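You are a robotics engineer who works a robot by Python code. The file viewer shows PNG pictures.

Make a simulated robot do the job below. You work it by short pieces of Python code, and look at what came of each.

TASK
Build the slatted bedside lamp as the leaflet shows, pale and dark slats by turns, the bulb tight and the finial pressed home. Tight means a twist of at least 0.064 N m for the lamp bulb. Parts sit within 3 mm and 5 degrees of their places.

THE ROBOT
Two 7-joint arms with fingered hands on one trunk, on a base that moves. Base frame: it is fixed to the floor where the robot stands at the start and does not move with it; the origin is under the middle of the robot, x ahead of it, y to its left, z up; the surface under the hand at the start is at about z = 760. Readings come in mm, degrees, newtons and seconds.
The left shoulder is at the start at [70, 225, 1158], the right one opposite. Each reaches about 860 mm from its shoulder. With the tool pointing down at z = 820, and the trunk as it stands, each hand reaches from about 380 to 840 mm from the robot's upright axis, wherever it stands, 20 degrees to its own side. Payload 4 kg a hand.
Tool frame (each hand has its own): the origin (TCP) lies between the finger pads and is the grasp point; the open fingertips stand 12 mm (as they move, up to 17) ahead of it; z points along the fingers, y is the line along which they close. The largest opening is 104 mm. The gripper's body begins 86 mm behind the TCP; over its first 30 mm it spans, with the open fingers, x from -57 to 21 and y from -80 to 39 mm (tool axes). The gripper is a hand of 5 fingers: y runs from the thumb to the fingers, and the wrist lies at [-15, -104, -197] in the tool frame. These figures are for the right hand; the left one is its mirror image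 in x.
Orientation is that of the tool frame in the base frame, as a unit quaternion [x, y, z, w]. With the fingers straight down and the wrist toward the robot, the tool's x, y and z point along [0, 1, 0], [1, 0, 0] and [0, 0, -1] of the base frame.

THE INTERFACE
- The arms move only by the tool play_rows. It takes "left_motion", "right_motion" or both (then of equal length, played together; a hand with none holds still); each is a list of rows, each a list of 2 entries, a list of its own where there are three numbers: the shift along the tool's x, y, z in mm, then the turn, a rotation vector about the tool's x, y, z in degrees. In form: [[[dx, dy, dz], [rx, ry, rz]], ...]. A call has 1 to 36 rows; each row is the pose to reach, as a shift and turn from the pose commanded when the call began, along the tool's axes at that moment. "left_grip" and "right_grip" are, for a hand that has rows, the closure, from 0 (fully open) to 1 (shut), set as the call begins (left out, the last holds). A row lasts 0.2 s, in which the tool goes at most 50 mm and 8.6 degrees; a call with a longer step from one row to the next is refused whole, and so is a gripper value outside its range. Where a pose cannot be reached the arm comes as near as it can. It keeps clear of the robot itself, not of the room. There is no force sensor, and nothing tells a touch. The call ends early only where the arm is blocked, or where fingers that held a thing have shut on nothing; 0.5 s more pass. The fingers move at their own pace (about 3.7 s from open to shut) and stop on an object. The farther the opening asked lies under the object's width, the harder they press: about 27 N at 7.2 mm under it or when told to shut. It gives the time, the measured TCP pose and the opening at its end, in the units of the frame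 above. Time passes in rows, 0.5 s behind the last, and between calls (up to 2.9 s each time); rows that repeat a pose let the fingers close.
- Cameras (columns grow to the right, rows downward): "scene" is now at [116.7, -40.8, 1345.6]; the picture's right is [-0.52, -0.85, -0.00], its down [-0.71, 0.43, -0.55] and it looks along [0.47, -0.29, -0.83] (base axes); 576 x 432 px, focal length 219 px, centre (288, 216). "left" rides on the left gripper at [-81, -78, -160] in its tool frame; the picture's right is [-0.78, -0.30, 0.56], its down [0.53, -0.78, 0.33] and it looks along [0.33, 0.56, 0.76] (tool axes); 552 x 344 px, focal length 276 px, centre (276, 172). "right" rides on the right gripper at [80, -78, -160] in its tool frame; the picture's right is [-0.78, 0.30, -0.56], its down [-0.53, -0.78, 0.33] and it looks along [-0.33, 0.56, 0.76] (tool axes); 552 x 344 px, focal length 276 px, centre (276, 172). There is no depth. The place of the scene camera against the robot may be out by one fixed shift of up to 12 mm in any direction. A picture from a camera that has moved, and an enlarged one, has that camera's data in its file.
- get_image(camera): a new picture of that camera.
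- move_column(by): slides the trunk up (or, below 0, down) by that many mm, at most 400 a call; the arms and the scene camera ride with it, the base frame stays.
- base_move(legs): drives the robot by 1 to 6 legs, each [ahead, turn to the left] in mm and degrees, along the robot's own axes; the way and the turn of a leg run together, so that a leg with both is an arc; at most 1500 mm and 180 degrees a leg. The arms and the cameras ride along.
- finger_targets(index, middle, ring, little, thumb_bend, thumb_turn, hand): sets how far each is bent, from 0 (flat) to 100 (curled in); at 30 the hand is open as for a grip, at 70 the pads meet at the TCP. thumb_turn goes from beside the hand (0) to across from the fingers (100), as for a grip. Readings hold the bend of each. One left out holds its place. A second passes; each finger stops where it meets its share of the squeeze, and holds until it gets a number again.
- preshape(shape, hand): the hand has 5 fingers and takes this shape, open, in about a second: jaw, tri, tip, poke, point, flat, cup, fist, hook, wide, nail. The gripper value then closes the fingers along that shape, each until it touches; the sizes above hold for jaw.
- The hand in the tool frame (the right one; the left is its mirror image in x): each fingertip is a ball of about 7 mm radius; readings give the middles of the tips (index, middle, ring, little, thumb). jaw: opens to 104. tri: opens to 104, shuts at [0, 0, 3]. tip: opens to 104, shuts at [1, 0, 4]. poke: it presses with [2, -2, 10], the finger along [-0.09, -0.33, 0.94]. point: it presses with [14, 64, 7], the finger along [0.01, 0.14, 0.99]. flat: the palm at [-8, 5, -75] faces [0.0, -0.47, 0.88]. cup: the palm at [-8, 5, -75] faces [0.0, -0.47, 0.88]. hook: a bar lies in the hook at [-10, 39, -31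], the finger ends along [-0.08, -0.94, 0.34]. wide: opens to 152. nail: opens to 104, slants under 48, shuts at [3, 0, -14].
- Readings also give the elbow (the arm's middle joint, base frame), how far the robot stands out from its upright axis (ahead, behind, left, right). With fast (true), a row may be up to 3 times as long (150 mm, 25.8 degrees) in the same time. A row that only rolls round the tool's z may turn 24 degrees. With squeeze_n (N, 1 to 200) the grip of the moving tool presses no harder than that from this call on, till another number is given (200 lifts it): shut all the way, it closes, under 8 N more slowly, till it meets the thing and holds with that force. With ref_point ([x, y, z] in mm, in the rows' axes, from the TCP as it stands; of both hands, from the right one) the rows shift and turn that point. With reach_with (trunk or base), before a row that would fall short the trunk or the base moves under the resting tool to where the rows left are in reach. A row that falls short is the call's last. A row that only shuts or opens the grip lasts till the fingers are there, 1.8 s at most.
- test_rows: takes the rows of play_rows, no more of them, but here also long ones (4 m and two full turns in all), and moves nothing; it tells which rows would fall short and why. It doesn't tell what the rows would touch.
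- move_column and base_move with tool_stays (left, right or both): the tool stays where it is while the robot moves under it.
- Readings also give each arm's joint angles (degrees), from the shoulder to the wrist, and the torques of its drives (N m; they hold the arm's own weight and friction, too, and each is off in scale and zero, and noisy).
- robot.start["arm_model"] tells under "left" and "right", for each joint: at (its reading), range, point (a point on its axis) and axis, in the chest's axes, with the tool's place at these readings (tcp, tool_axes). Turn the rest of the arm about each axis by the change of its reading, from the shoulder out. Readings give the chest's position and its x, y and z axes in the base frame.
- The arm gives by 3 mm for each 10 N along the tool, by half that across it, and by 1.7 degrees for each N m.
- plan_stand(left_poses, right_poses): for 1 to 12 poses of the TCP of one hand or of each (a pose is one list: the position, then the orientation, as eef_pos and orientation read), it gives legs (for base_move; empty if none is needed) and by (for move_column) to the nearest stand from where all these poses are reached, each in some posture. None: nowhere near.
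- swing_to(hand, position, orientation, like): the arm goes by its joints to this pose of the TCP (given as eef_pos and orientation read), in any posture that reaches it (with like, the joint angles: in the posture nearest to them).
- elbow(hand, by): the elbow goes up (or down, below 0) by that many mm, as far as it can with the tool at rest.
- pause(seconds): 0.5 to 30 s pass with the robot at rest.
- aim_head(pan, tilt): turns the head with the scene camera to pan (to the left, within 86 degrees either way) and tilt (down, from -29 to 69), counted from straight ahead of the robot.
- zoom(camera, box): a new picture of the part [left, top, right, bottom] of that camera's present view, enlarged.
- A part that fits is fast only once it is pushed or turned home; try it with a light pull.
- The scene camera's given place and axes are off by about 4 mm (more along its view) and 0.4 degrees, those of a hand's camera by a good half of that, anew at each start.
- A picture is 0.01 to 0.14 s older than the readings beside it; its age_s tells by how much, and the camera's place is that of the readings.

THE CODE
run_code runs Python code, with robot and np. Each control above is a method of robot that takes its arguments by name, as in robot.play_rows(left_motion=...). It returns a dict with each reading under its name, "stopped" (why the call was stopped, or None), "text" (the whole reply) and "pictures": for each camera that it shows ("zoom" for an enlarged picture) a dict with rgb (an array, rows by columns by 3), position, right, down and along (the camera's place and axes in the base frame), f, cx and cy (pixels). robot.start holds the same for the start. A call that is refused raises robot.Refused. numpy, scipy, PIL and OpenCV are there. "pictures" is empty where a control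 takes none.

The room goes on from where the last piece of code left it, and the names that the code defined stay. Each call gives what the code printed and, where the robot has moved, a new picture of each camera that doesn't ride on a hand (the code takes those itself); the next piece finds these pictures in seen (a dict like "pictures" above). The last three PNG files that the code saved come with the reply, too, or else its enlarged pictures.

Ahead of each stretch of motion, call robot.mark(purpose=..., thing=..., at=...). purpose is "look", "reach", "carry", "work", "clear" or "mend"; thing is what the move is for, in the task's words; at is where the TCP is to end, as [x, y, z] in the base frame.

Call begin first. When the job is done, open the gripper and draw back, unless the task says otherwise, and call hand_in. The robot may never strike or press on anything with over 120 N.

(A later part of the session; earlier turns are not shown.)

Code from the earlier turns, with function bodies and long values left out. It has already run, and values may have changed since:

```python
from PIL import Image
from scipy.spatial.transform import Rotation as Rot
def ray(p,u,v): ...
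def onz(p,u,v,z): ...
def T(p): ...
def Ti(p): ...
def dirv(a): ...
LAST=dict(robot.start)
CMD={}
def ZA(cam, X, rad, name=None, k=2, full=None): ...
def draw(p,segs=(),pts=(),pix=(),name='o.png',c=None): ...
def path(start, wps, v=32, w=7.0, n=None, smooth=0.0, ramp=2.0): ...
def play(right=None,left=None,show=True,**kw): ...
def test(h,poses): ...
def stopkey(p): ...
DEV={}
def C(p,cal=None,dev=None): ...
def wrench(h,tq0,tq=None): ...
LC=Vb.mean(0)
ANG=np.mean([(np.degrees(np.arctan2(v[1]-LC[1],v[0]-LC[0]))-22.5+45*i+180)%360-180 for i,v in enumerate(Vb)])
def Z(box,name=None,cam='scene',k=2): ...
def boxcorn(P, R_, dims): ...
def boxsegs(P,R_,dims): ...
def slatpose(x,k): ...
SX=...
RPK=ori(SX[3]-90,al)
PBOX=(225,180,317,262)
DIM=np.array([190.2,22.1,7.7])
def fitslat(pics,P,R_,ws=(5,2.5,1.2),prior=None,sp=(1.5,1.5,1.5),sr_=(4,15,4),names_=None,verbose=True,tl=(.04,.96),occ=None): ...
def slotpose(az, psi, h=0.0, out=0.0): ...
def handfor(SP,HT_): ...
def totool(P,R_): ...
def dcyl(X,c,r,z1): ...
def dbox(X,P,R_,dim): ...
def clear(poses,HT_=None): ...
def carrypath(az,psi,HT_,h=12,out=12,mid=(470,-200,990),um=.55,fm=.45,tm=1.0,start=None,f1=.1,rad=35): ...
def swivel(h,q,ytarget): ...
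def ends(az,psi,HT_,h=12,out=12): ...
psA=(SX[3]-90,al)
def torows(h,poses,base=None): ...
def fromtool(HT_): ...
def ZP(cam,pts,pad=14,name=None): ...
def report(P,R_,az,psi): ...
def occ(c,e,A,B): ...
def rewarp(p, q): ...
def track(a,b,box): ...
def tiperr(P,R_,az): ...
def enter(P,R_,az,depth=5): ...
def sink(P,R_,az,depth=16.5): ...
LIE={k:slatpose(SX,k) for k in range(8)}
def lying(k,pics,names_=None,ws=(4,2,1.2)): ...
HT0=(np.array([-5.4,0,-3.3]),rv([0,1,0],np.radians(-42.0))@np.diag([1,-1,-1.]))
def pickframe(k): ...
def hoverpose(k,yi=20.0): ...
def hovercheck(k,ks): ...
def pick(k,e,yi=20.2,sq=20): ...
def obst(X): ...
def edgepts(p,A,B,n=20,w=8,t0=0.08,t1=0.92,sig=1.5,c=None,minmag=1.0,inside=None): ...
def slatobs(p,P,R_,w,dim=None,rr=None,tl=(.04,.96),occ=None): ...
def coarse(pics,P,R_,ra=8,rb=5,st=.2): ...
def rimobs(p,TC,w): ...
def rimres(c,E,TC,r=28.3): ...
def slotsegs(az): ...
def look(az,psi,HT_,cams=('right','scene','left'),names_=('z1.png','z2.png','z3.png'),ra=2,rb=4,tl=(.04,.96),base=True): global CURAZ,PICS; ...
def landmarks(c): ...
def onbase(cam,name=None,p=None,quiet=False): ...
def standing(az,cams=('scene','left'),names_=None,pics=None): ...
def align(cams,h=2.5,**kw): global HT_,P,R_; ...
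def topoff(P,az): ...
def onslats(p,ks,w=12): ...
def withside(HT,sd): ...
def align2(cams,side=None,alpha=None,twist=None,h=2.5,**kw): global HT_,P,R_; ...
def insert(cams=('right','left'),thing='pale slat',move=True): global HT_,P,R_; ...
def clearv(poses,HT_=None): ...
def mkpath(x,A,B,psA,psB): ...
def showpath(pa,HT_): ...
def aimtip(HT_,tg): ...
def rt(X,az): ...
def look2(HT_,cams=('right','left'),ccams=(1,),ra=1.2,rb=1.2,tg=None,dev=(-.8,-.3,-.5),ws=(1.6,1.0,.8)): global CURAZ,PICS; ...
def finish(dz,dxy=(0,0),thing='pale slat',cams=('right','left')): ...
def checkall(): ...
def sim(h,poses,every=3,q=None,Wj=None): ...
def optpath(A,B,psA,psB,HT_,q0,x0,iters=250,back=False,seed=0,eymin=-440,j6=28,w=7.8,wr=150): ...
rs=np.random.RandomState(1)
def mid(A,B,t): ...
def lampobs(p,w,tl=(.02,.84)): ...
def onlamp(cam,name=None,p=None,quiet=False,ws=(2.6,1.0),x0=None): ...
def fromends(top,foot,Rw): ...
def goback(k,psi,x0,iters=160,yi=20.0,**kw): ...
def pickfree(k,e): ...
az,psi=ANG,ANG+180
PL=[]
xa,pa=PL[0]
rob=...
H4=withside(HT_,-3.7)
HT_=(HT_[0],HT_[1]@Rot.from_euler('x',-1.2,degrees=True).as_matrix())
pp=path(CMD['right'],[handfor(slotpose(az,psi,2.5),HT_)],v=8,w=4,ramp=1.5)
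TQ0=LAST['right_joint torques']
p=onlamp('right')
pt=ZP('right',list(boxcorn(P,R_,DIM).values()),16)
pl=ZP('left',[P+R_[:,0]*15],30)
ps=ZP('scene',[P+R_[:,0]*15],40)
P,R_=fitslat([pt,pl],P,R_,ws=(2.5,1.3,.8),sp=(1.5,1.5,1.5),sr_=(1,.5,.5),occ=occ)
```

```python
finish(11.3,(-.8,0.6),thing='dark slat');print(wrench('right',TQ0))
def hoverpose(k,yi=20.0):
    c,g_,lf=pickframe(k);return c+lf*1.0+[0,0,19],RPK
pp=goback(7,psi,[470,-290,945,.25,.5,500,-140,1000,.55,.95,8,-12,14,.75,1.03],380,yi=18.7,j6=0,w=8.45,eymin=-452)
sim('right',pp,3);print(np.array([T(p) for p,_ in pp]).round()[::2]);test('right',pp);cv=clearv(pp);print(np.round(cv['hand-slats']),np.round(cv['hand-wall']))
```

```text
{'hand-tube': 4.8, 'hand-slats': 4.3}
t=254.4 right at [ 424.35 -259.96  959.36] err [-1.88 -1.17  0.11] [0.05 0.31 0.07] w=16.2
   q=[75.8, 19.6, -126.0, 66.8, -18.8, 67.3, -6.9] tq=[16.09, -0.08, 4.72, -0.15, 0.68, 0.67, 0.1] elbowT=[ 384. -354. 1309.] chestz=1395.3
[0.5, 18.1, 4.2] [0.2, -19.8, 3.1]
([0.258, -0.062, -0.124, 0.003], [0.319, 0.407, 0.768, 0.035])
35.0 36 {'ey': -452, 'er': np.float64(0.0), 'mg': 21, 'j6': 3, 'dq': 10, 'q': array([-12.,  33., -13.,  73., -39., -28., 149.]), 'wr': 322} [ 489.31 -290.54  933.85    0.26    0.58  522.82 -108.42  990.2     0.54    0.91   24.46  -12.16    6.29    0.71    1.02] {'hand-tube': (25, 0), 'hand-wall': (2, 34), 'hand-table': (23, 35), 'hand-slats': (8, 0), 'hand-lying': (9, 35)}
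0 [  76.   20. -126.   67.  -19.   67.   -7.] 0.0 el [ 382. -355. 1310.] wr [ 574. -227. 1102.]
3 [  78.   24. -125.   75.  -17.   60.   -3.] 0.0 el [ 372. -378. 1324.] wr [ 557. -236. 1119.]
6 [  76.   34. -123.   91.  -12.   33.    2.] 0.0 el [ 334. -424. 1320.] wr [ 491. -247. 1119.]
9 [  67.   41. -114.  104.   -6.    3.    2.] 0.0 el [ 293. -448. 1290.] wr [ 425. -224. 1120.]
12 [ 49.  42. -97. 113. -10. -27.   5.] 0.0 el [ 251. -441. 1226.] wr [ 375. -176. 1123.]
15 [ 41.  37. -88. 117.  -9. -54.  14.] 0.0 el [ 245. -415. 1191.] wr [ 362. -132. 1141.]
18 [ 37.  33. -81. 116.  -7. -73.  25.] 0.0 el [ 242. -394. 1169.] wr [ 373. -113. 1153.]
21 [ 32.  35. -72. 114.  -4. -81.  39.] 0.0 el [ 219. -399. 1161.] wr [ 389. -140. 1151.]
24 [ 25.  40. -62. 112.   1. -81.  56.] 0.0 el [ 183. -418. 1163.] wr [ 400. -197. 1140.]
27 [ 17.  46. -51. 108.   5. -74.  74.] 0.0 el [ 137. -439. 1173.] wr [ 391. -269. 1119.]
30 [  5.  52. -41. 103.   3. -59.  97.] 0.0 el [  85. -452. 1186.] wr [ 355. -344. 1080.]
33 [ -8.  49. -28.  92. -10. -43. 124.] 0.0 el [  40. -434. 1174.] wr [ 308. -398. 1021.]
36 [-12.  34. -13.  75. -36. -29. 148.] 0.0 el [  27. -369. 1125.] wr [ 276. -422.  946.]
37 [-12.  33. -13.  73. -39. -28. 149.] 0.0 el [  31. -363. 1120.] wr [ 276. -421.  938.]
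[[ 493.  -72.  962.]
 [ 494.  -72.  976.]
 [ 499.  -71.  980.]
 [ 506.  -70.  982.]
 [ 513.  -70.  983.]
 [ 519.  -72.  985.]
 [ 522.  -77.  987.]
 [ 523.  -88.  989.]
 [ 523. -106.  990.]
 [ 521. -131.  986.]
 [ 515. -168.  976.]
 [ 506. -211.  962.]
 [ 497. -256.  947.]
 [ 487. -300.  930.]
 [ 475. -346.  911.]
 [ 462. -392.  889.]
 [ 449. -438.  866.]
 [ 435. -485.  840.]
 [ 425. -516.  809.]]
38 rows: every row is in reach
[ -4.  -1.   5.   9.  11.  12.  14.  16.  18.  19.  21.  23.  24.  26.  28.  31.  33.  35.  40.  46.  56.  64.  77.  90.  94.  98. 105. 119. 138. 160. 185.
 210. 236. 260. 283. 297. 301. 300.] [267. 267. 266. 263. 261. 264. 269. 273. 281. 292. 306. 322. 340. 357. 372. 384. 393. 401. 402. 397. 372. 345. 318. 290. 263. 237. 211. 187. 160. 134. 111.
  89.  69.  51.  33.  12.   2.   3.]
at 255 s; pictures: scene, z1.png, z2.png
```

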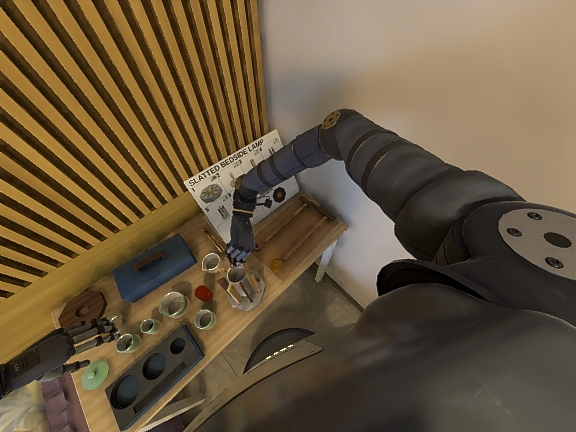

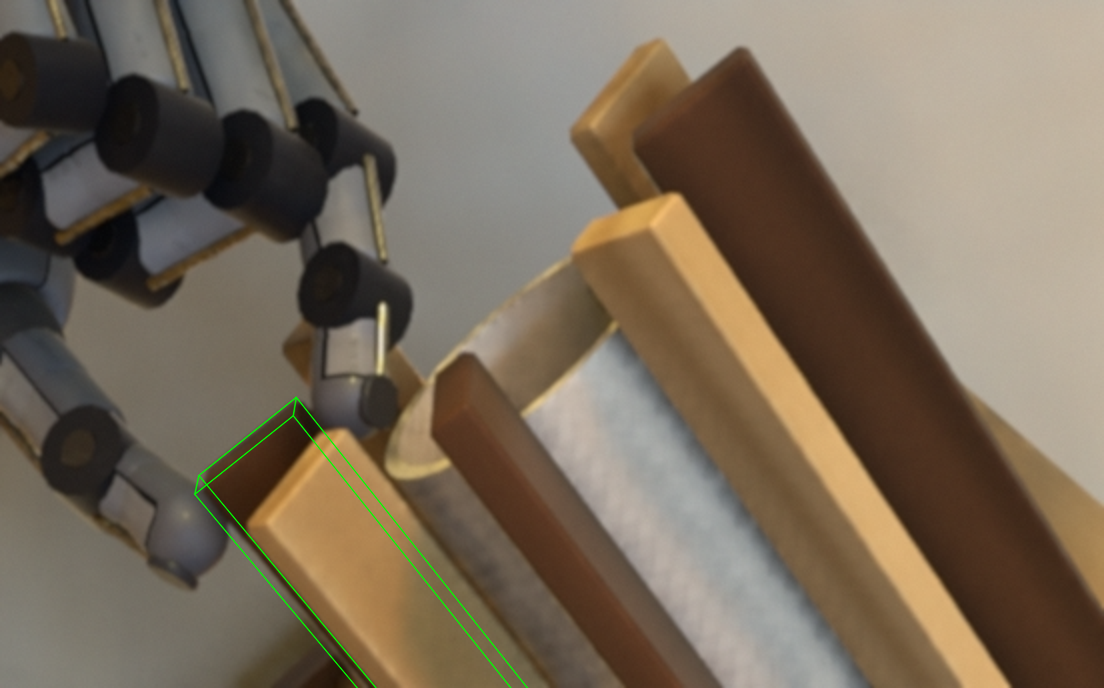

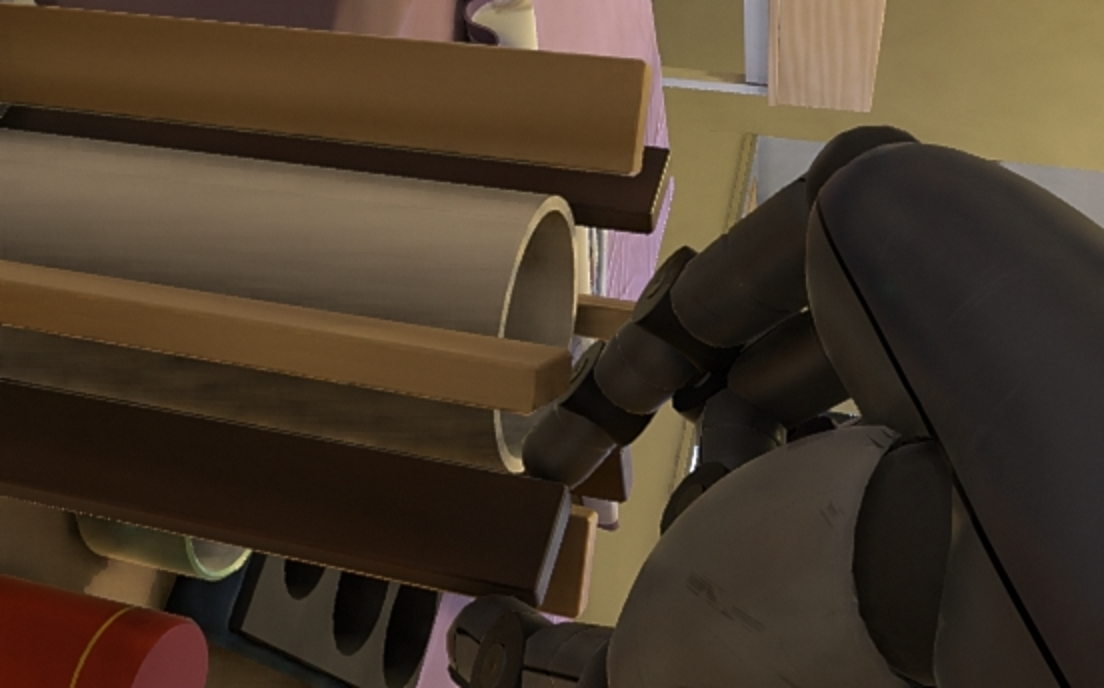

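```python
WY=-567
segs=[(Ti(np.array([x0,WY,z])),Ti(np.array([x1,WY,z]))) for z in (0,759.5) for x0,x1 in [(100,500),(500,900)]]+[(Ti(np.array([x,WY,760])),Ti(np.array([x,WY,1400]))) for x in (880,900)]
w1=Z((300,220,400,320),cam='scene');w1['rgb']=np.clip(w1['rgb']*1.8,0,255).astype(np.uint8);draw(w1,segs,name='z1.png')
w2=Z((200,0,380,200),cam='scene');draw(w2,segs,name='z2.png')
w3=Z((0,0,400,344),cam='left');draw(w3,segs,name='z3.png');
```

```text
at 255 s; pictures: z1.png, z2.png, z3.png
```

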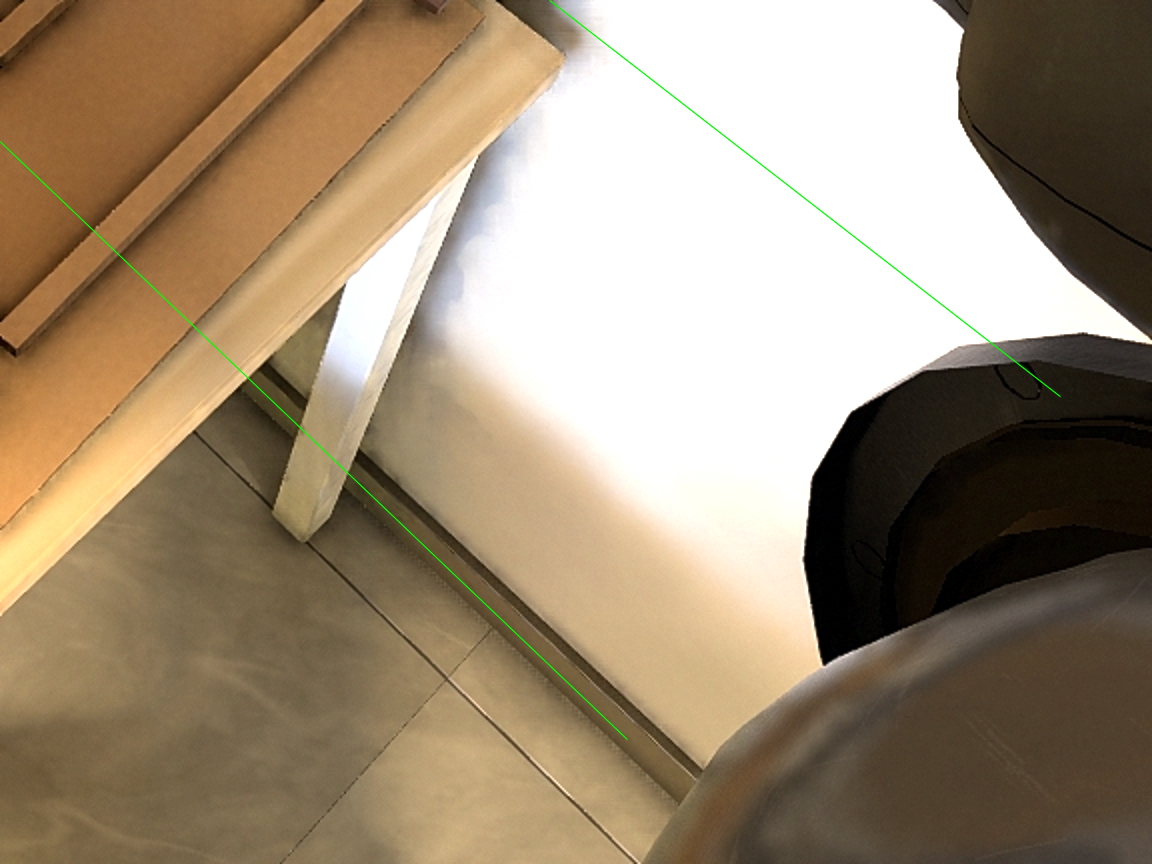

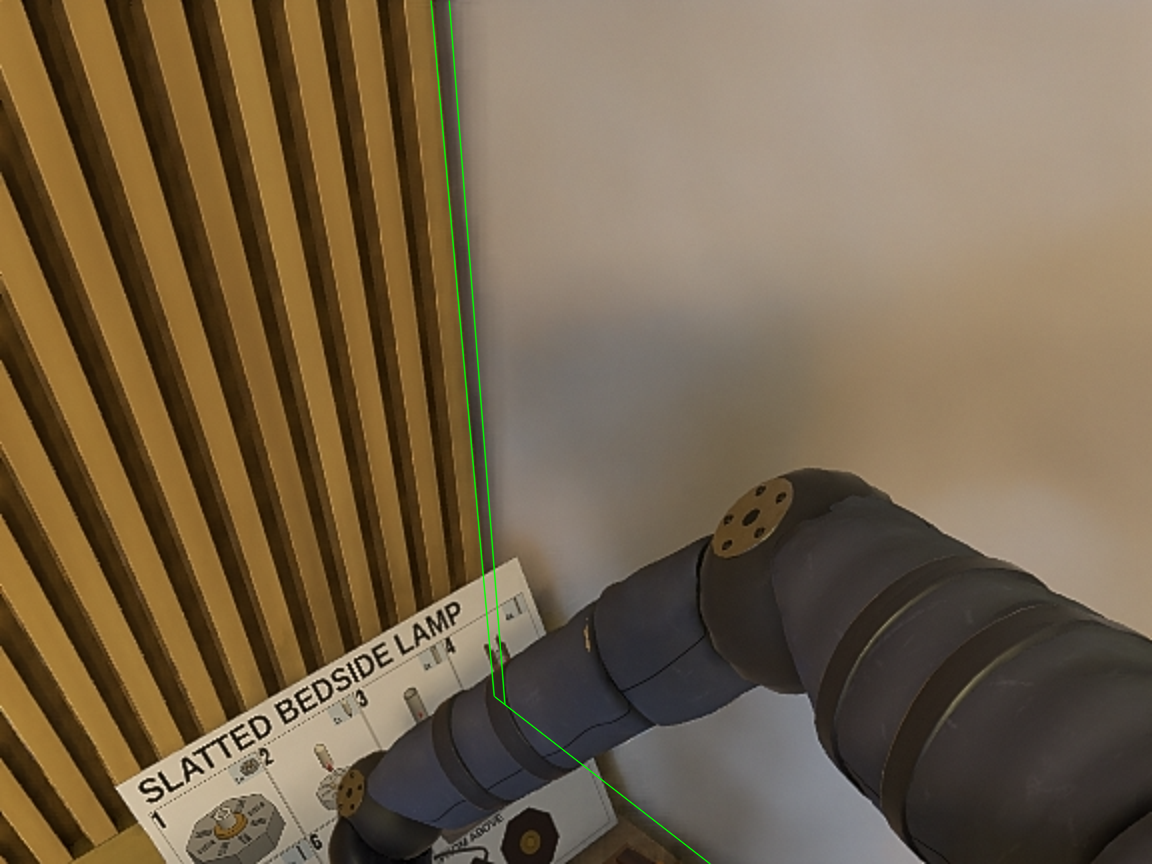

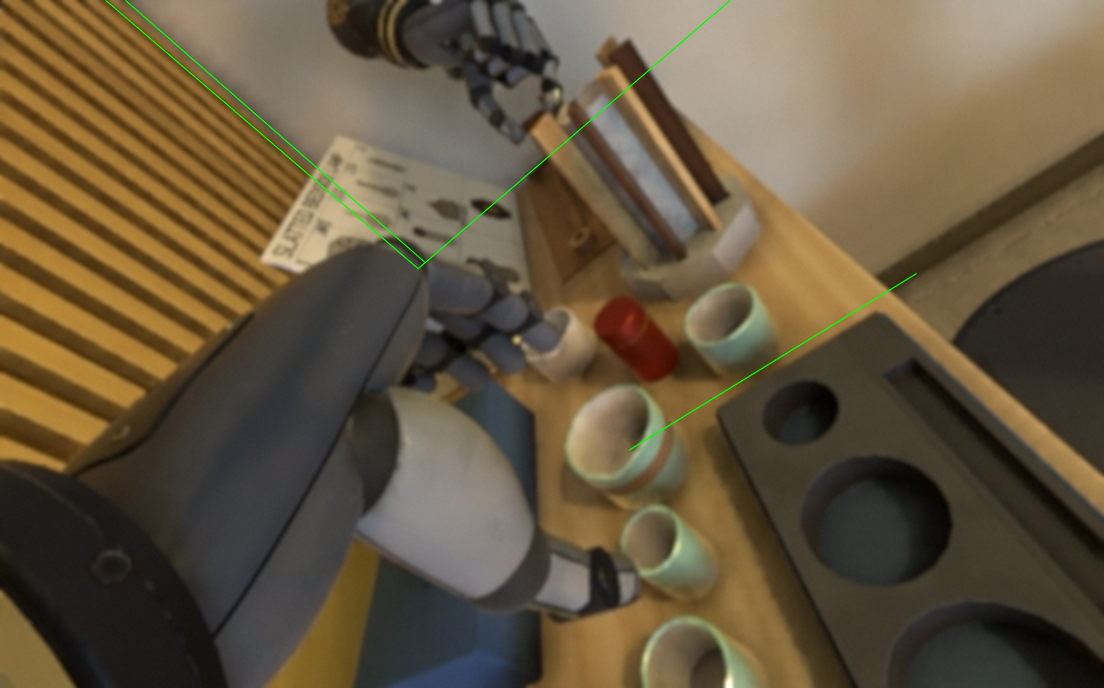

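```python
c=C(w1)
for fl,ft,bk in [((680,803),(694,784),(703,770)),((347,490),(354,468),(361,452))]:
    F=T(onz(c,*fl,0));o,d=ray(c,*ft);oT,dT=T(o),T(d);X=oT+dT*(F[1]-oT[1])/dT[1];W_=T(onz(c,*bk,X[2]));print(F,X,W_)
print('table corner',T(onz(c,566,57,759.5)),T(onz(c,500,3,759.5)))
print(T(LIE[7][0]),T(pickframe(7)[0]),c['position'])
```

```text
[  43.78 -559.13    0.  ] [  49.69 -559.13   54.91] [  50.92 -572.12   54.91]
[ 383.33 -555.6     0.  ] [ 385.1  -555.6    53.53] [ 390.06 -569.87   53.53]
table corner [ 362.57 -546.41  759.5 ] [ 405.55 -547.35  759.5 ]
[ 418.25 -518.27  779.23] [ 424.99 -517.31  781.96] [ 166.05 -102.   1579.04]
at 255 s; pictures: none, as the robot has not moved
```

```python
def hoverpose(k,yi=20.0):
    c,g_,lf=pickframe(k);return c+lf*9.0+[0,0,24],RPK
pp=goback(7,psi,[489.31,-290.54,933.85,0.26,0.58,520,-108.42,993,0.54,0.91,20,-12.16,10,0.71,1.02],60,yi=18.7,j6=0,w=8.45,eymin=-452)
cv=clearv(pp);print(np.round(cv['hand-slats'][:14]),np.round(cv['hand-wall'][-6:]));s=sim('right',pp,0)
if test('right',pp) and s['ey']>-458 and s['dq']<14 and len(pp)<=38:
    play(right=pp[:2],show=False)
    robot.mark(purpose='reach',thing='dark slat',at=pp[-1][0].round().tolist())
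    play(right=pp[2:])
    a=ZP('scene',list(boxcorn(*LIE[7],DIM).values()),40,'z3.png')
    e_,a_=hovercheck(7,[7]);checkall()
```

```text
35.5 37 {'ey': -451, 'er': np.float64(0.0), 'mg': 21, 'j6': 4, 'dq': 10, 'q': array([-14.,  23.,   1.,  75., -34., -24., 130.]), 'wr': 316} [ 479.66 -297.62  948.31    0.27    0.71  545.33 -126.25  993.      0.51    0.99   25.4   -12.16   10.62    0.68    1.04] {'hand-tube': (25, 0), 'hand-wall': (10, 35), 'hand-table': (28, 36), 'hand-slats': (8, 0), 'hand-lying': (13, 36)}
[-4. -1.  5.  9. 11. 13. 15. 18. 20. 22. 23. 25. 26. 28.] [62. 48. 34. 17. 10. 11.]
39 rows: every row is in reach
at 255 s; pictures: scene
```

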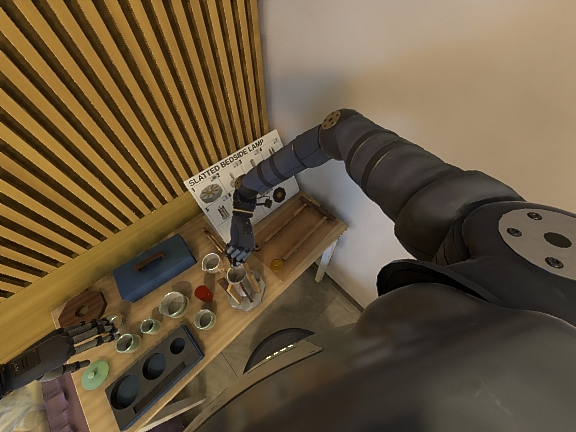

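```python
play(right=pp[:3],show=False)
robot.mark(purpose='reach',thing='dark slat',at=pp[-1][0].round().tolist())
play(right=pp[3:])
e_,a_=hovercheck(7,[7]);checkall()
a=ZP('scene',list(boxcorn(*LIE[7],DIM).values()),60,'z3.png')
```

```text
t=264.4 right at [ 190.83 -633.79  805.94] err [-1.25 -0.04 -0.02] [-0.03  0.12  0.16] w=20.6
   q=[-14.1, 25.0, -1.3, 75.4, -35.5, -24.7, 133.6] tq=[3.15, 7.02, 3.03, 5.31, -0.38, 0.11, -0.06] elbowT=[  25. -323. 1104.] chestz=1397.7
onslats [ 0.26 -0.71 -3.08  0.02  0.    0.  ] 4 1.95
TCP by camera - commanded, (along,left,up): [-1.54  0.81  2.11] [0.5, 18.1, 4.2] [-0.1, -18.6, 2.3]
-80 top (radial,tang) [ 0.08 -0.  ] depth 21.74 sd [0.18 0.1  0.11] [('s', 0, -0.2), ('s', 0, -0.1), ('s', 1, -0.0), ('l', 1, 0.0)]
100 top (radial,tang) [ 0.04 -0.01] depth 21.77 sd [0.12 0.09 0.11] [('s', 0, -0.1), ('s', 0, -0.1), ('s', 1, 0.0), ('l', 0, 0.4), ('l', 0, 0.7), ('l', 1, -0.0)]
-171 top (radial,tang) [-0.42  0.6 ] depth 22.24 sd [0.19 0.13 0.13] [('s', 0, -0.1), ('s', 0, -0.1), ('s', 1, -0.0), ('l', 1, 0.0)]
9 top (radial,tang) [-0.47  0.28] depth 21.8 sd [0.09 0.09 0.12] [('s', 0, -0.1), ('s', 0, 0.0), ('s', 1, -0.3), ('l', 0, 0.1), ('l', 0, 0.0), ('l', 1, 0.0)]
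54 top (radial,tang) [-0.59  0.16] depth 22.16 sd [0.11 0.1  0.2 ] [('s', 0, -0.2), ('s', 0, -0.1), ('s', 1, 0.4), ('l', 0, -0.0), ('l', 0, 0.1), ('l', 1, -0.1)]
144 top (radial,tang) [ 0.11 -0.1 ] depth 22.05 sd [0.13 0.08 0.11] [('s', 0, 0.0), ('s', 0, 0.2), ('s', 1, 0.1), ('l', 0, 0.0), ('l', 1, -0.0)]
-36 top (radial,tang) [-0.65 -0.06] depth 21.92 sd [1.38 0.1  0.11] [('s', 0, 0.3), ('s', 0, 0.1), ('s', 1, 0.0), ('l', 1, -0.0)]
at 264 s; pictures: scene, z1.png, z2.png, z3.png
```

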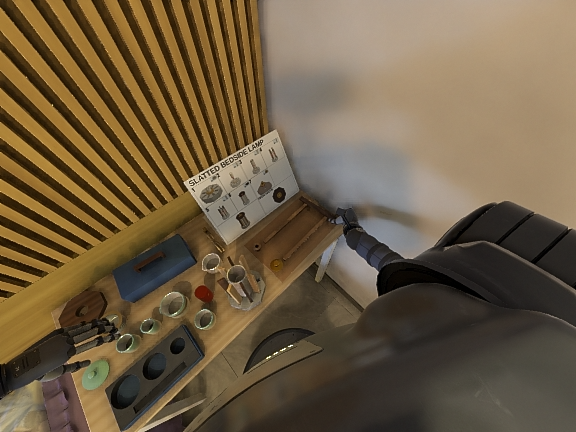

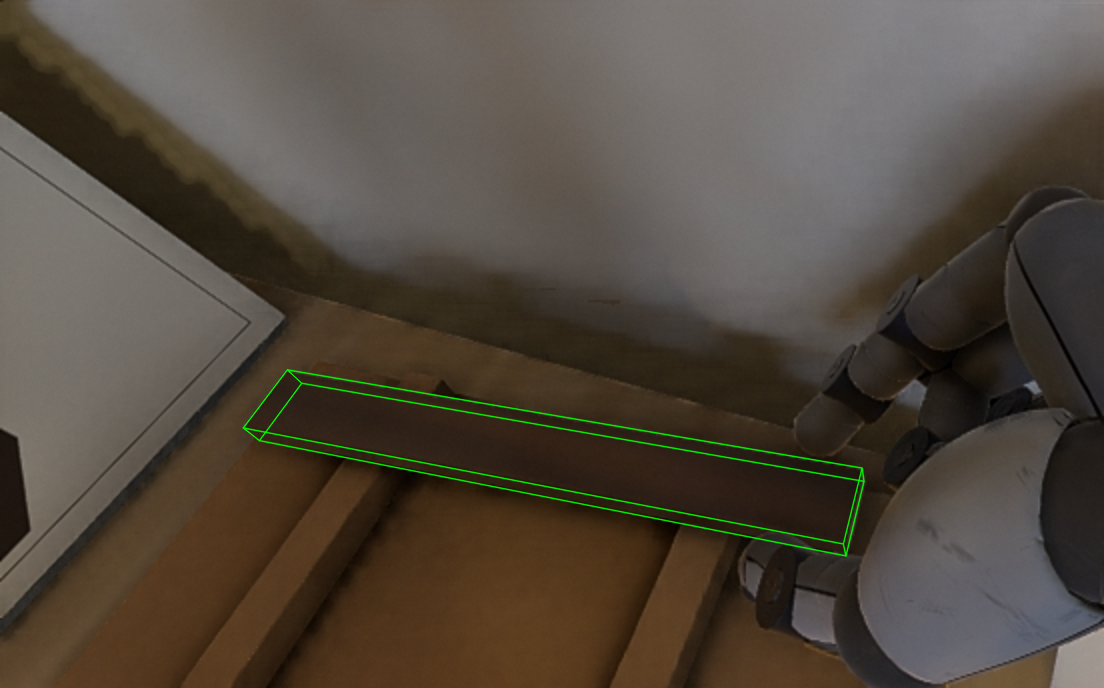

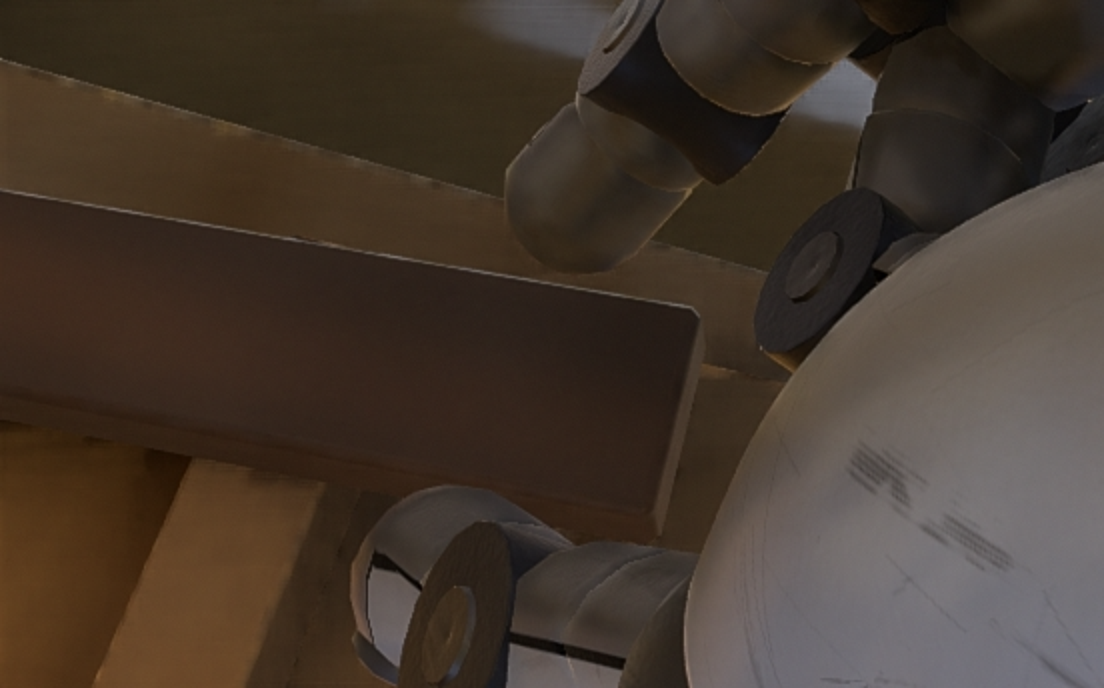

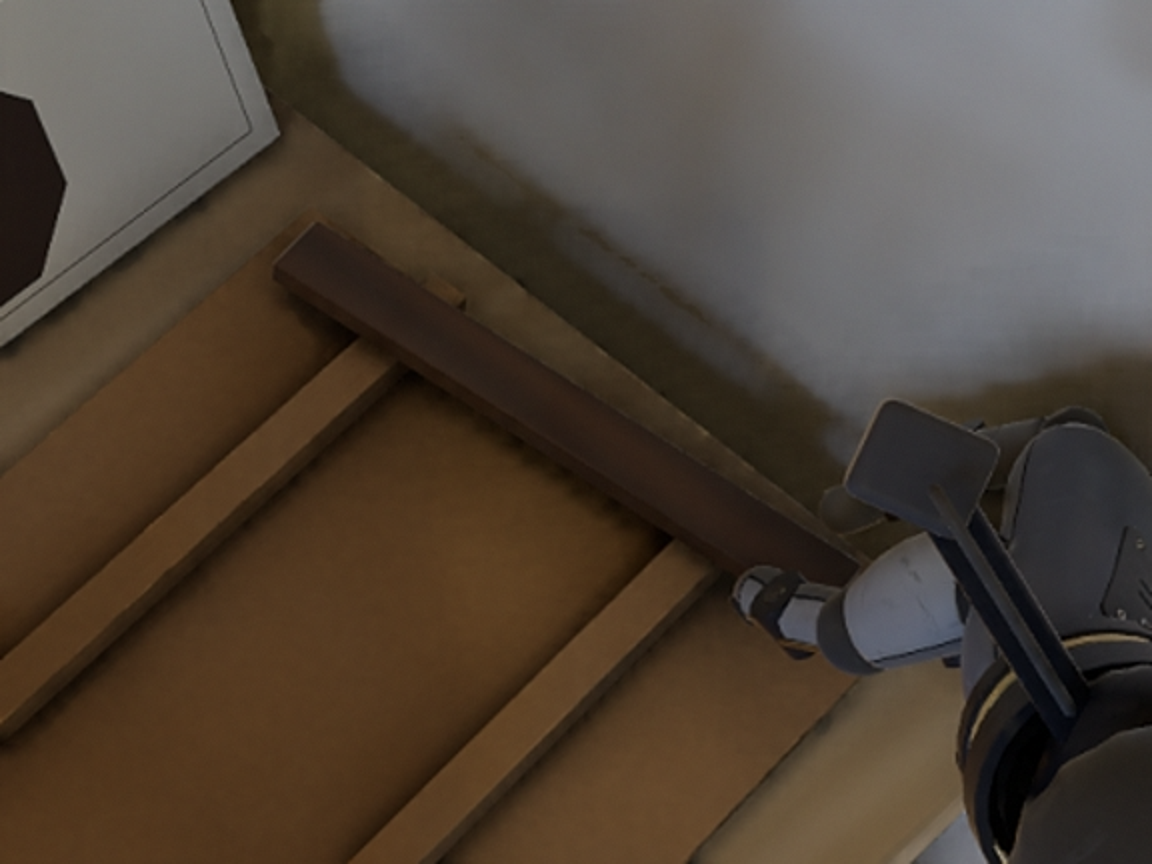

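```python
robot.mark(purpose='reach',thing='dark slat',at=pickframe(7)[0].round().tolist())
TQ0=LAST['right_joint torques']
e=slatpose(SX,0)[1]@[-.7,.7,1.5]
c,g_,lf=pickframe(7);c=c-e+lf*.5;up_=np.array([0,0,1.])
play(right=path(CMD['right'],[(c+up_*12,RPK,6),(c,RPK,6)],ramp=1),right_grip=0.752,show=True)
Z(PBOX,'z1.png',cam='right');print(wrench('right',TQ0),LAST['right_fingertips'])
```

```text
t=265.8 right at [ 189.63 -642.97  781.07] err [-0.05 -0.3   0.61] [-0.11  0.07  0.07] w=23.6
   q=[-10.3, 21.7, 1.8, 66.6, -42.0, -18.4, 135.6] tq=[4.13, 7.16, 2.83, 5.19, -0.36, 0.12, -0.02] elbowT=[  48. -313. 1096.] chestz=1397.7
([0.315, 1.808, 3.936, 0.047], [0.374, 1.103, 2.368, 0.037]) [[0.2, 20.5, 3.7], [-9.3, -3.9, -47.7], [-23.9, -7.4, -55.3], [-36.4, -7.8, -62.2], [0.2, -21.2, 3.1]]
at 266 s; pictures: scene, z1.png
```

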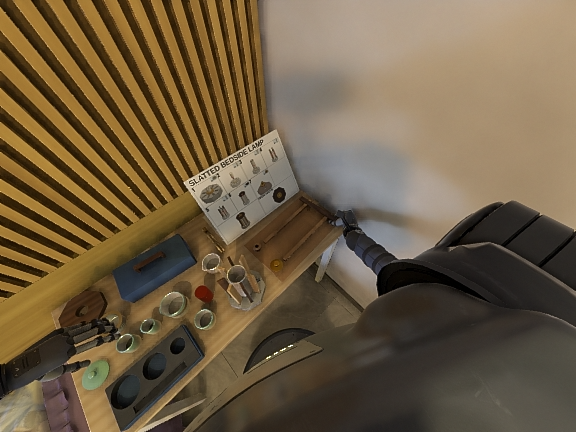

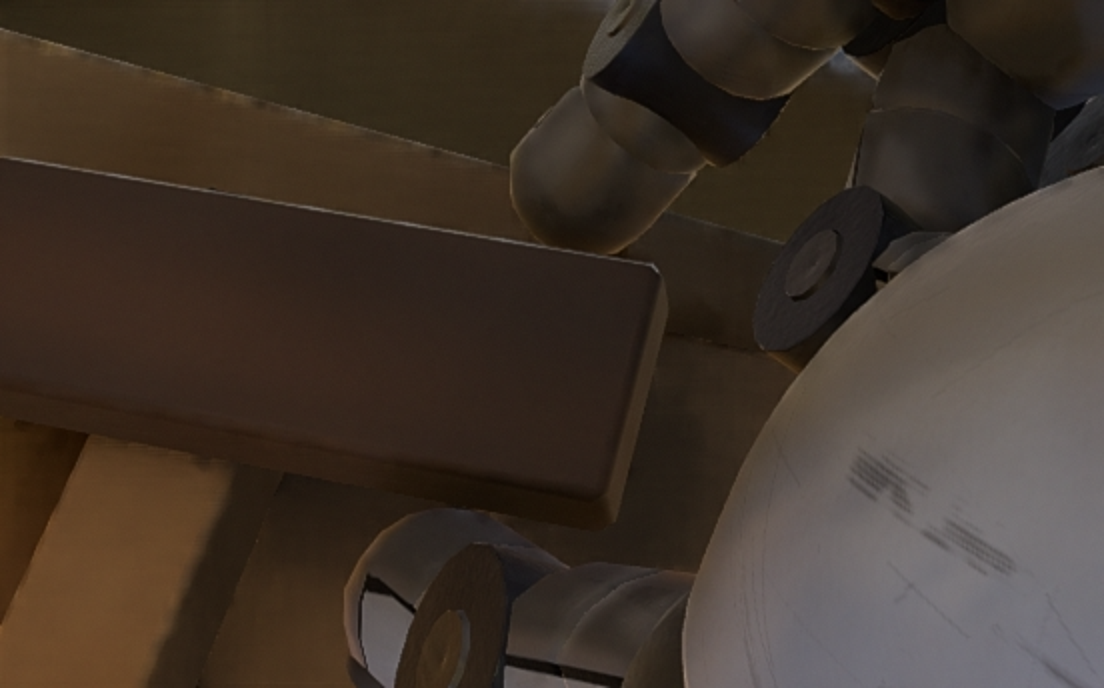

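```python
play(right=[(c+lf*.5,RPK),(c+lf*1,RPK),(c+lf*1,RPK)],right_grip=1.0,squeeze_n=11);Z(PBOX,'z1.png',cam='right');print(LAST['right_fingertips'][0],LAST['right_fingertips'][4])
del LIE[7]
az,psi=ANG-90,ANG+90;HT_=withside((HT0[0]+[-.8,-.8,-.6],HT0[1]),-1.5)
def mkpath(x,A,B,psA,psB):
    f=lambda u:psA[0]+(psB[0]-psA[0])*u;g=lambda u:psA[1]+(psB[1]-psA[1])*u
    return [(.08,np.r_[A[0][:2]+lf[:2]*8,max(A[0][2]+12,826 if A[0][2]<790 else 0)],f(.002),g(.005)),(.35,Ti(x[0:3]),f(x[3]),g(x[4])),(.62,Ti(x[5:8]),f(x[8]),g(x[9])),(.87,B[0]+x[10:13],f(x[13]),g(x[14]))]
B,psB=ends(az,psi,HT_,7,12)
xa,pa=optpath(CMD['right'],B,psA,psB,HT_,LAST['right_joint angles'],[440,-350,940,.25,.4,440,-190,995,.55,.85,-12,-20,10,.85,1.0],400,j6=15,w=8.1,eymin=-455)
showpath(pa,HT_);test('right',pa+[handfor(slotpose(az,psi,-16),HT_)]);print(np.round(clearv(pa,HT_)['hand-wall'][:8]))
```

```text
t=267.3 right at [ 189.85 -642.21  781.2 ] err [-0.15 -0.49  0.73] [-0.    0.07  0.16] w=17.0
   q=[-10.4, 21.6, 1.9, 66.8, -42.1, -18.5, 135.5] tq=[4.12, 7.41, 2.66, 5.24, -0.3, 0.17, -0.02] elbowT=[  45. -311. 1094.] chestz=1397.7
[-0.6, 15.1, 4.2] [1.0, -16.7, 2.6]
33.3 29 {'ey': -455, 'er': np.float64(0.0), 'mg': 14, 'j6': 20, 'dq': 10, 'q': array([ 20.,  51., -76., 126., -16., -35.,  -3.]), 'wr': 298} [ 407.92 -316.3   967.96    0.27    0.49  447.41 -232.76  998.97    0.56    0.54   -9.09  -33.46    9.92    0.86    0.86] {'hand-tube': (29, 28), 'hand-wall': (3, 0), 'hand-table': (9, 0), 'hand-slats': (20, 28), 'slat-tube': (18, 28), 'slat-base': (7, 28), 'slat-wall': (40, 0), 'slat-leaf': (39, 1), 'slat-fin': (32, 11), 'slat-table': (9, 1), 'slat-slats': (26, 28)}
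[[ 426 -516  787  608 -499  786  388  300]
 [ 425 -513  807  607 -496  806  385  297]
 [ 425 -503  838  606 -484  833  374  289]
 [ 421 -480  864  600 -449  842  344  278]
 [ 418 -455  885  590 -411  843  308  267]
 [ 415 -431  902  577 -374  841  271  247]
 [ 412 -407  918  562 -339  839  234  227]
 [ 409 -384  932  545 -306  837  199  208]
 [ 407 -360  945  526 -276  836  167  190]
 [ 406 -337  958  508 -247  836  138  175]
 [ 408 -316  968  493 -218  839  112  164]
 [ 414 -299  977  484 -192  845   89  162]
 [ 421 -284  984  476 -170  851   71  163]
 [ 430 -270  990  468 -152  857   57  161]
 [ 438 -258  995  459 -136  860   43  147]
 [ 444 -246  998  449 -124  862   34  133]
 [ 447 -233  999  436 -114  861   35  118]
 [ 448 -221  999  423 -109  857   32  102]
 [ 448 -209  998  412 -108  850   31   88]
 [ 448 -197  998  405 -111  842   27   75]
 [ 447 -186  997  401 -116  834   27   63]
 [ 446 -175  996  400 -121  827   28   53]
 [ 444 -164  994  403 -125  821   29   46]
 [ 443 -153  993  408 -127  816   30   40]
 [ 442 -143  991  414 -127  811   29   34]
 [ 441 -132  989  422 -125  807   29   30]
 [ 439 -123  985  431 -121  803   28   26]
 [ 438 -117  983  437 -118  801   27   21]
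 [ 438 -115  983  439 -116  800   26   20]]
30 rows: every row is in reach
[  3.   6.  16.  38.  63.  84. 105. 127.]
at 267 s; pictures: scene, z1.png
```

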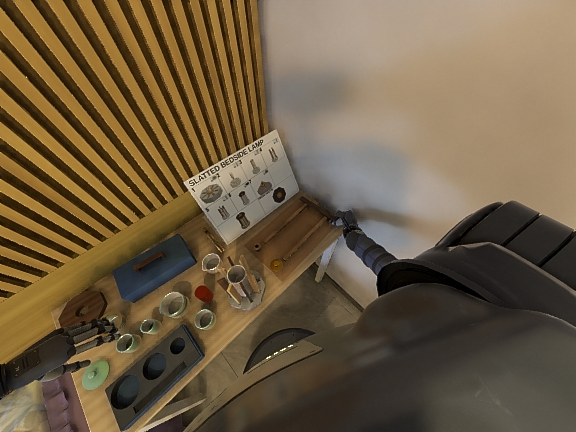

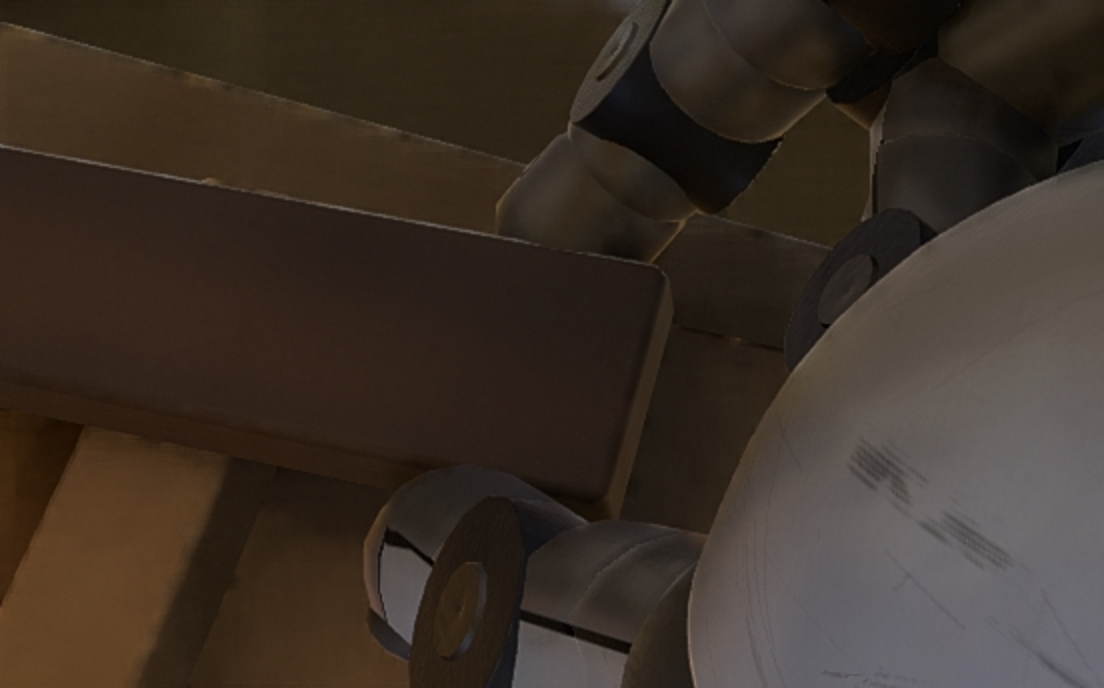

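```python
robot.mark(purpose='carry',thing='dark slat',at=handfor(slotpose(az,psi,-15),HT_)[0].round().tolist())
play(right=pa)
onbase('left',quiet=True); P,R_=look(az,psi,HT_,cams=('right','left'),ra=2,rb=5)
print(LAST['right_fingertips'][0],LAST['right_fingertips'][4])
draw(PICS[0],boxsegs(P,R_,DIM)+slotsegs(az),name='z2.png');draw(PICS[1],boxsegs(P,R_,DIM)+slotsegs(az),name='z3.png');
```

```text
t=273.6 right at [ 356.97 -276.51  983.19] err [-1.12  0.67  0.58] [ 0.32 -0.06  0.14] w=17.0
   q=[19.4, 51.4, -75.4, 126.2, -15.3, -34.3, -3.6] tq=[6.4, 4.97, 3.63, 5.66, -0.51, 0.72, -0.01] elbowT=[ 132. -456. 1193.] chestz=1397.8
right dev [ 0.05  0.84 -0.47 -0.03 -0.01  0.01] res [-0.  -0.3  0.4 -0.  -1.9]
coarse [0.  0.2 0.8] 4.08
slat: change [-0.76  1.04  1.14 -0.56  0.05 -0.25] tip [ 356.78 -280.56  800.4 ] sd [0.17 0.12 0.12] rot sd [0.46 0.05 0.1 ]
    [('r', 0, 35, -0.32), ('r', 0, 33, -0.15), ('r', 1, 8, 0.17), ('r', 1, 9, 0.04), ('l', 0, 8, -0.03), ('l', 0, 9, -0.1), ('l', 1, 9, -0.4), ('r', 0, 14, -0.16), ('r', 0, 16, -0.18), ('r', 1, 9, -0.0)]
tip (radial,tang,up) [14.77 -0.36  7.78] rot (twist,pivot,side) [-0.56  0.25  0.55]
end in tool [-6.01 -1.47 -5.32] alpha 42.25 side -2.05 width axis [-0.033, -0.999, -0.017] pinch in slat [10.17 -1.81 -2.64]
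[-0.6, 15.1, 4.2] [1.0, -16.7, 2.6]
at 274 s; pictures: scene, z1.png, z2.png, z3.png
```

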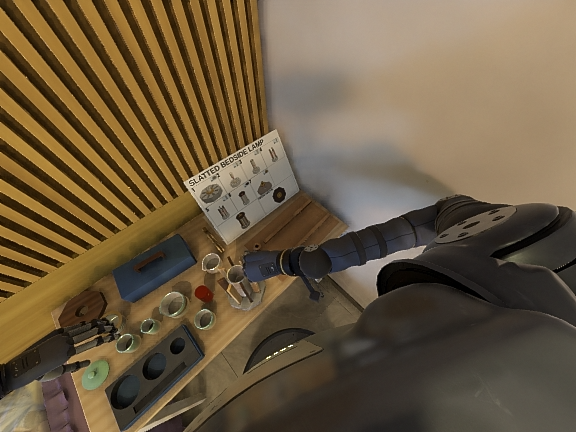

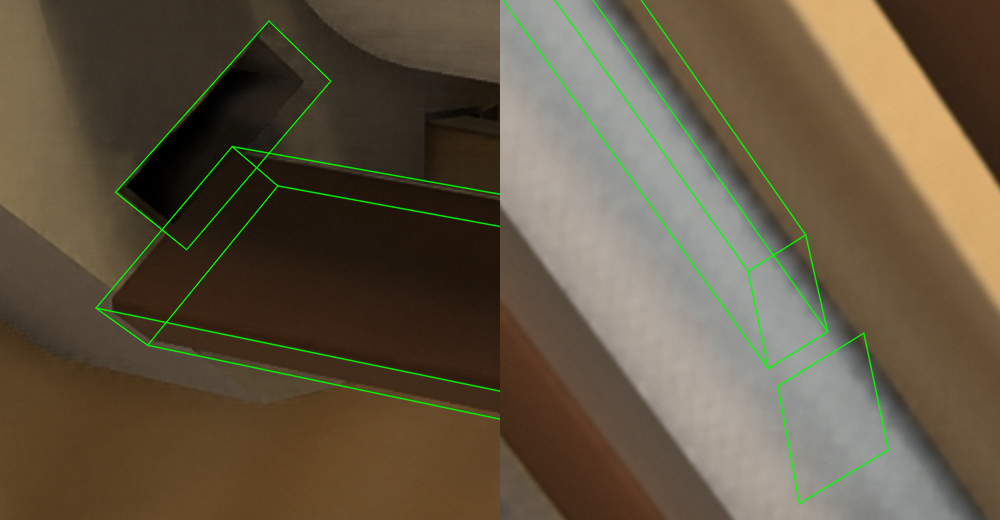

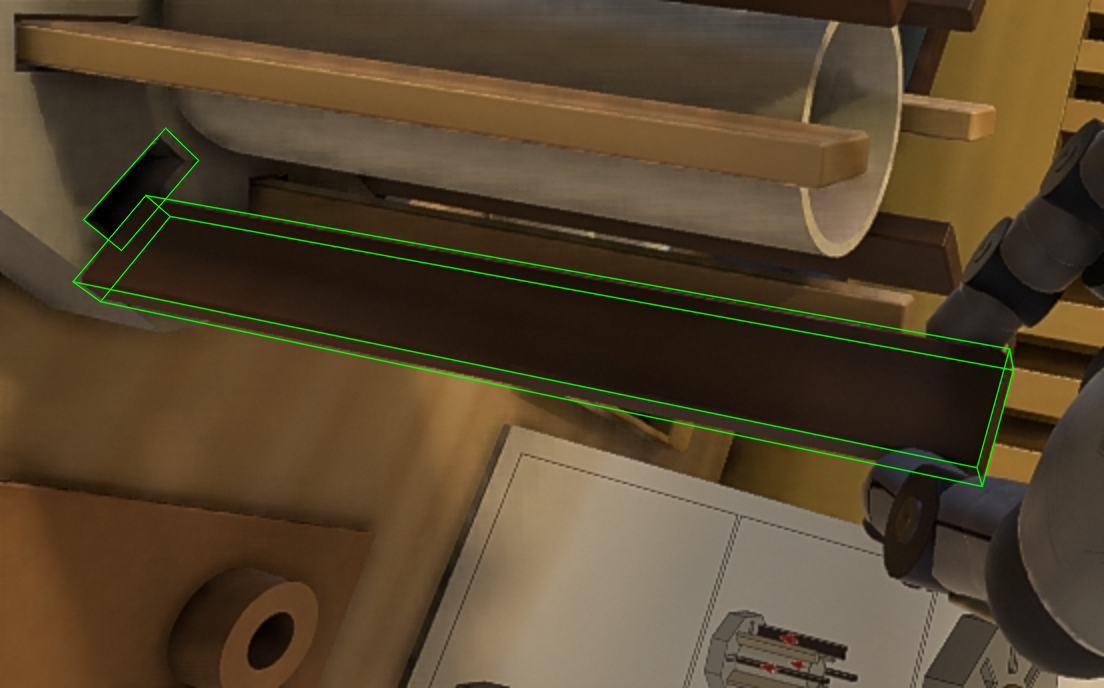

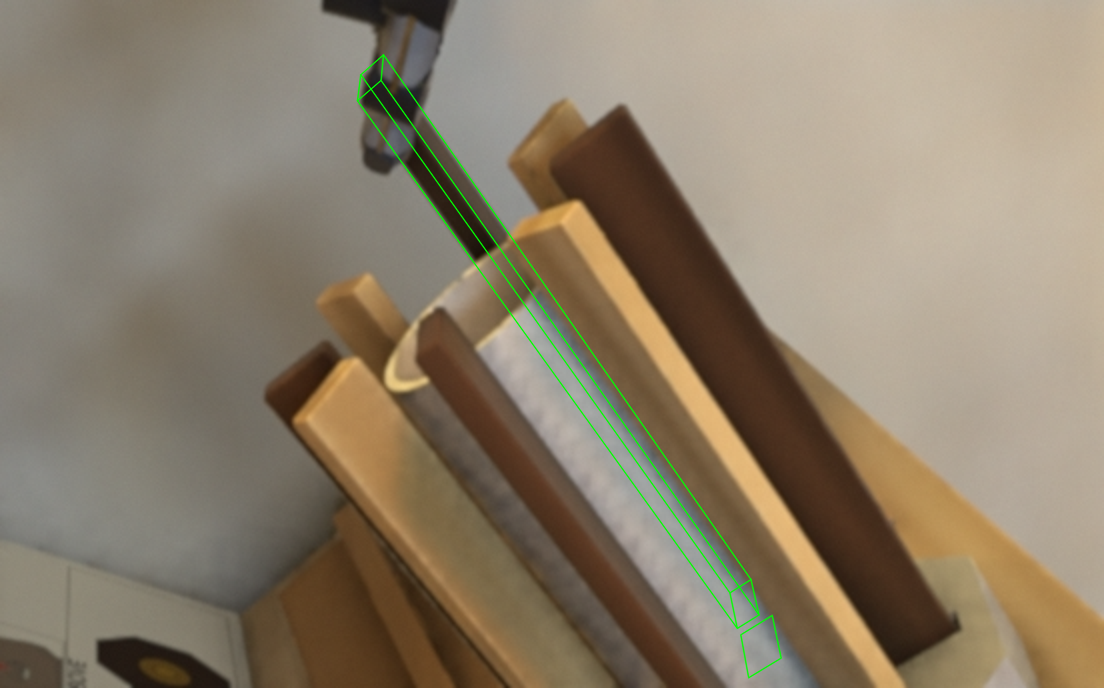

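```python
HT_=totool(P,R_)
play(right=path(CMD['right'],[handfor(slotpose(az,psi,2.3),HT_)],v=6,w=2,ramp=1.5));print(LAST['right_fingertips'][0],LAST['right_fingertips'][4])
onbase('left',quiet=True); P,R_=look(az,psi,HT_,cams=('right','left'),ra=1.2,rb=3)
TQ0=LAST['right_joint torques']
Image.fromarray(np.clip(PICS[2]['rgb']*2.5,0,255).astype(np.uint8)).save('z2.png')
```

```text
t=274.8 right at [ 364.89 -267.46  977.74] err [-1.71 -0.2   0.58] [0.1  0.37 0.17] w=17.0
   q=[19.3, 48.6, -75.6, 124.9, -15.3, -35.9, -3.9] tq=[5.89, 3.88, 3.59, 6.2, -0.49, 0.57, 0.02] elbowT=[ 138. -446. 1180.] chestz=1397.8
[-0.6, 15.1, 4.2] [1.0, -16.7, 2.6]
right dev [ 0.28 -0.09 -0.16 -0.02  0.01 -0.07] res [ 0.3 -0.   0.   0.1 -0.1  1.4]
coarse [0.  0.2 0.6] 3.99
slat: change [-0.07  0.09  0.24  0.48 -0.22 -0.17] tip [ 364.56 -269.76  795.01] sd [0.16 0.11 0.13] rot sd [0.92 0.07 0.1 ]
    [('r', 0, 29, -0.1), ('r', 0, 31, -0.1), ('r', 1, 9, 0.15), ('r', 1, 9, 0.03), ('l', 0, 7, -0.06), ('l', 1, 9, -0.48), ('r', 0, 13, -0.23), ('r', 0, 16, -0.07), ('r', 1, 8, -0.01)]
tip (radial,tang,up) [ 1.45 -0.29  2.38] rot (twist,pivot,side) [ 0.48 -0.01  0.43]
end in tool [-5.91 -1.49 -5.54] alpha 42.24 side -2.48 width axis [-0.033, -0.999, -0.028] pinch in slat [10.23 -1.93 -2.86]
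at 275 s; pictures: scene, z1.png, z2.png
```

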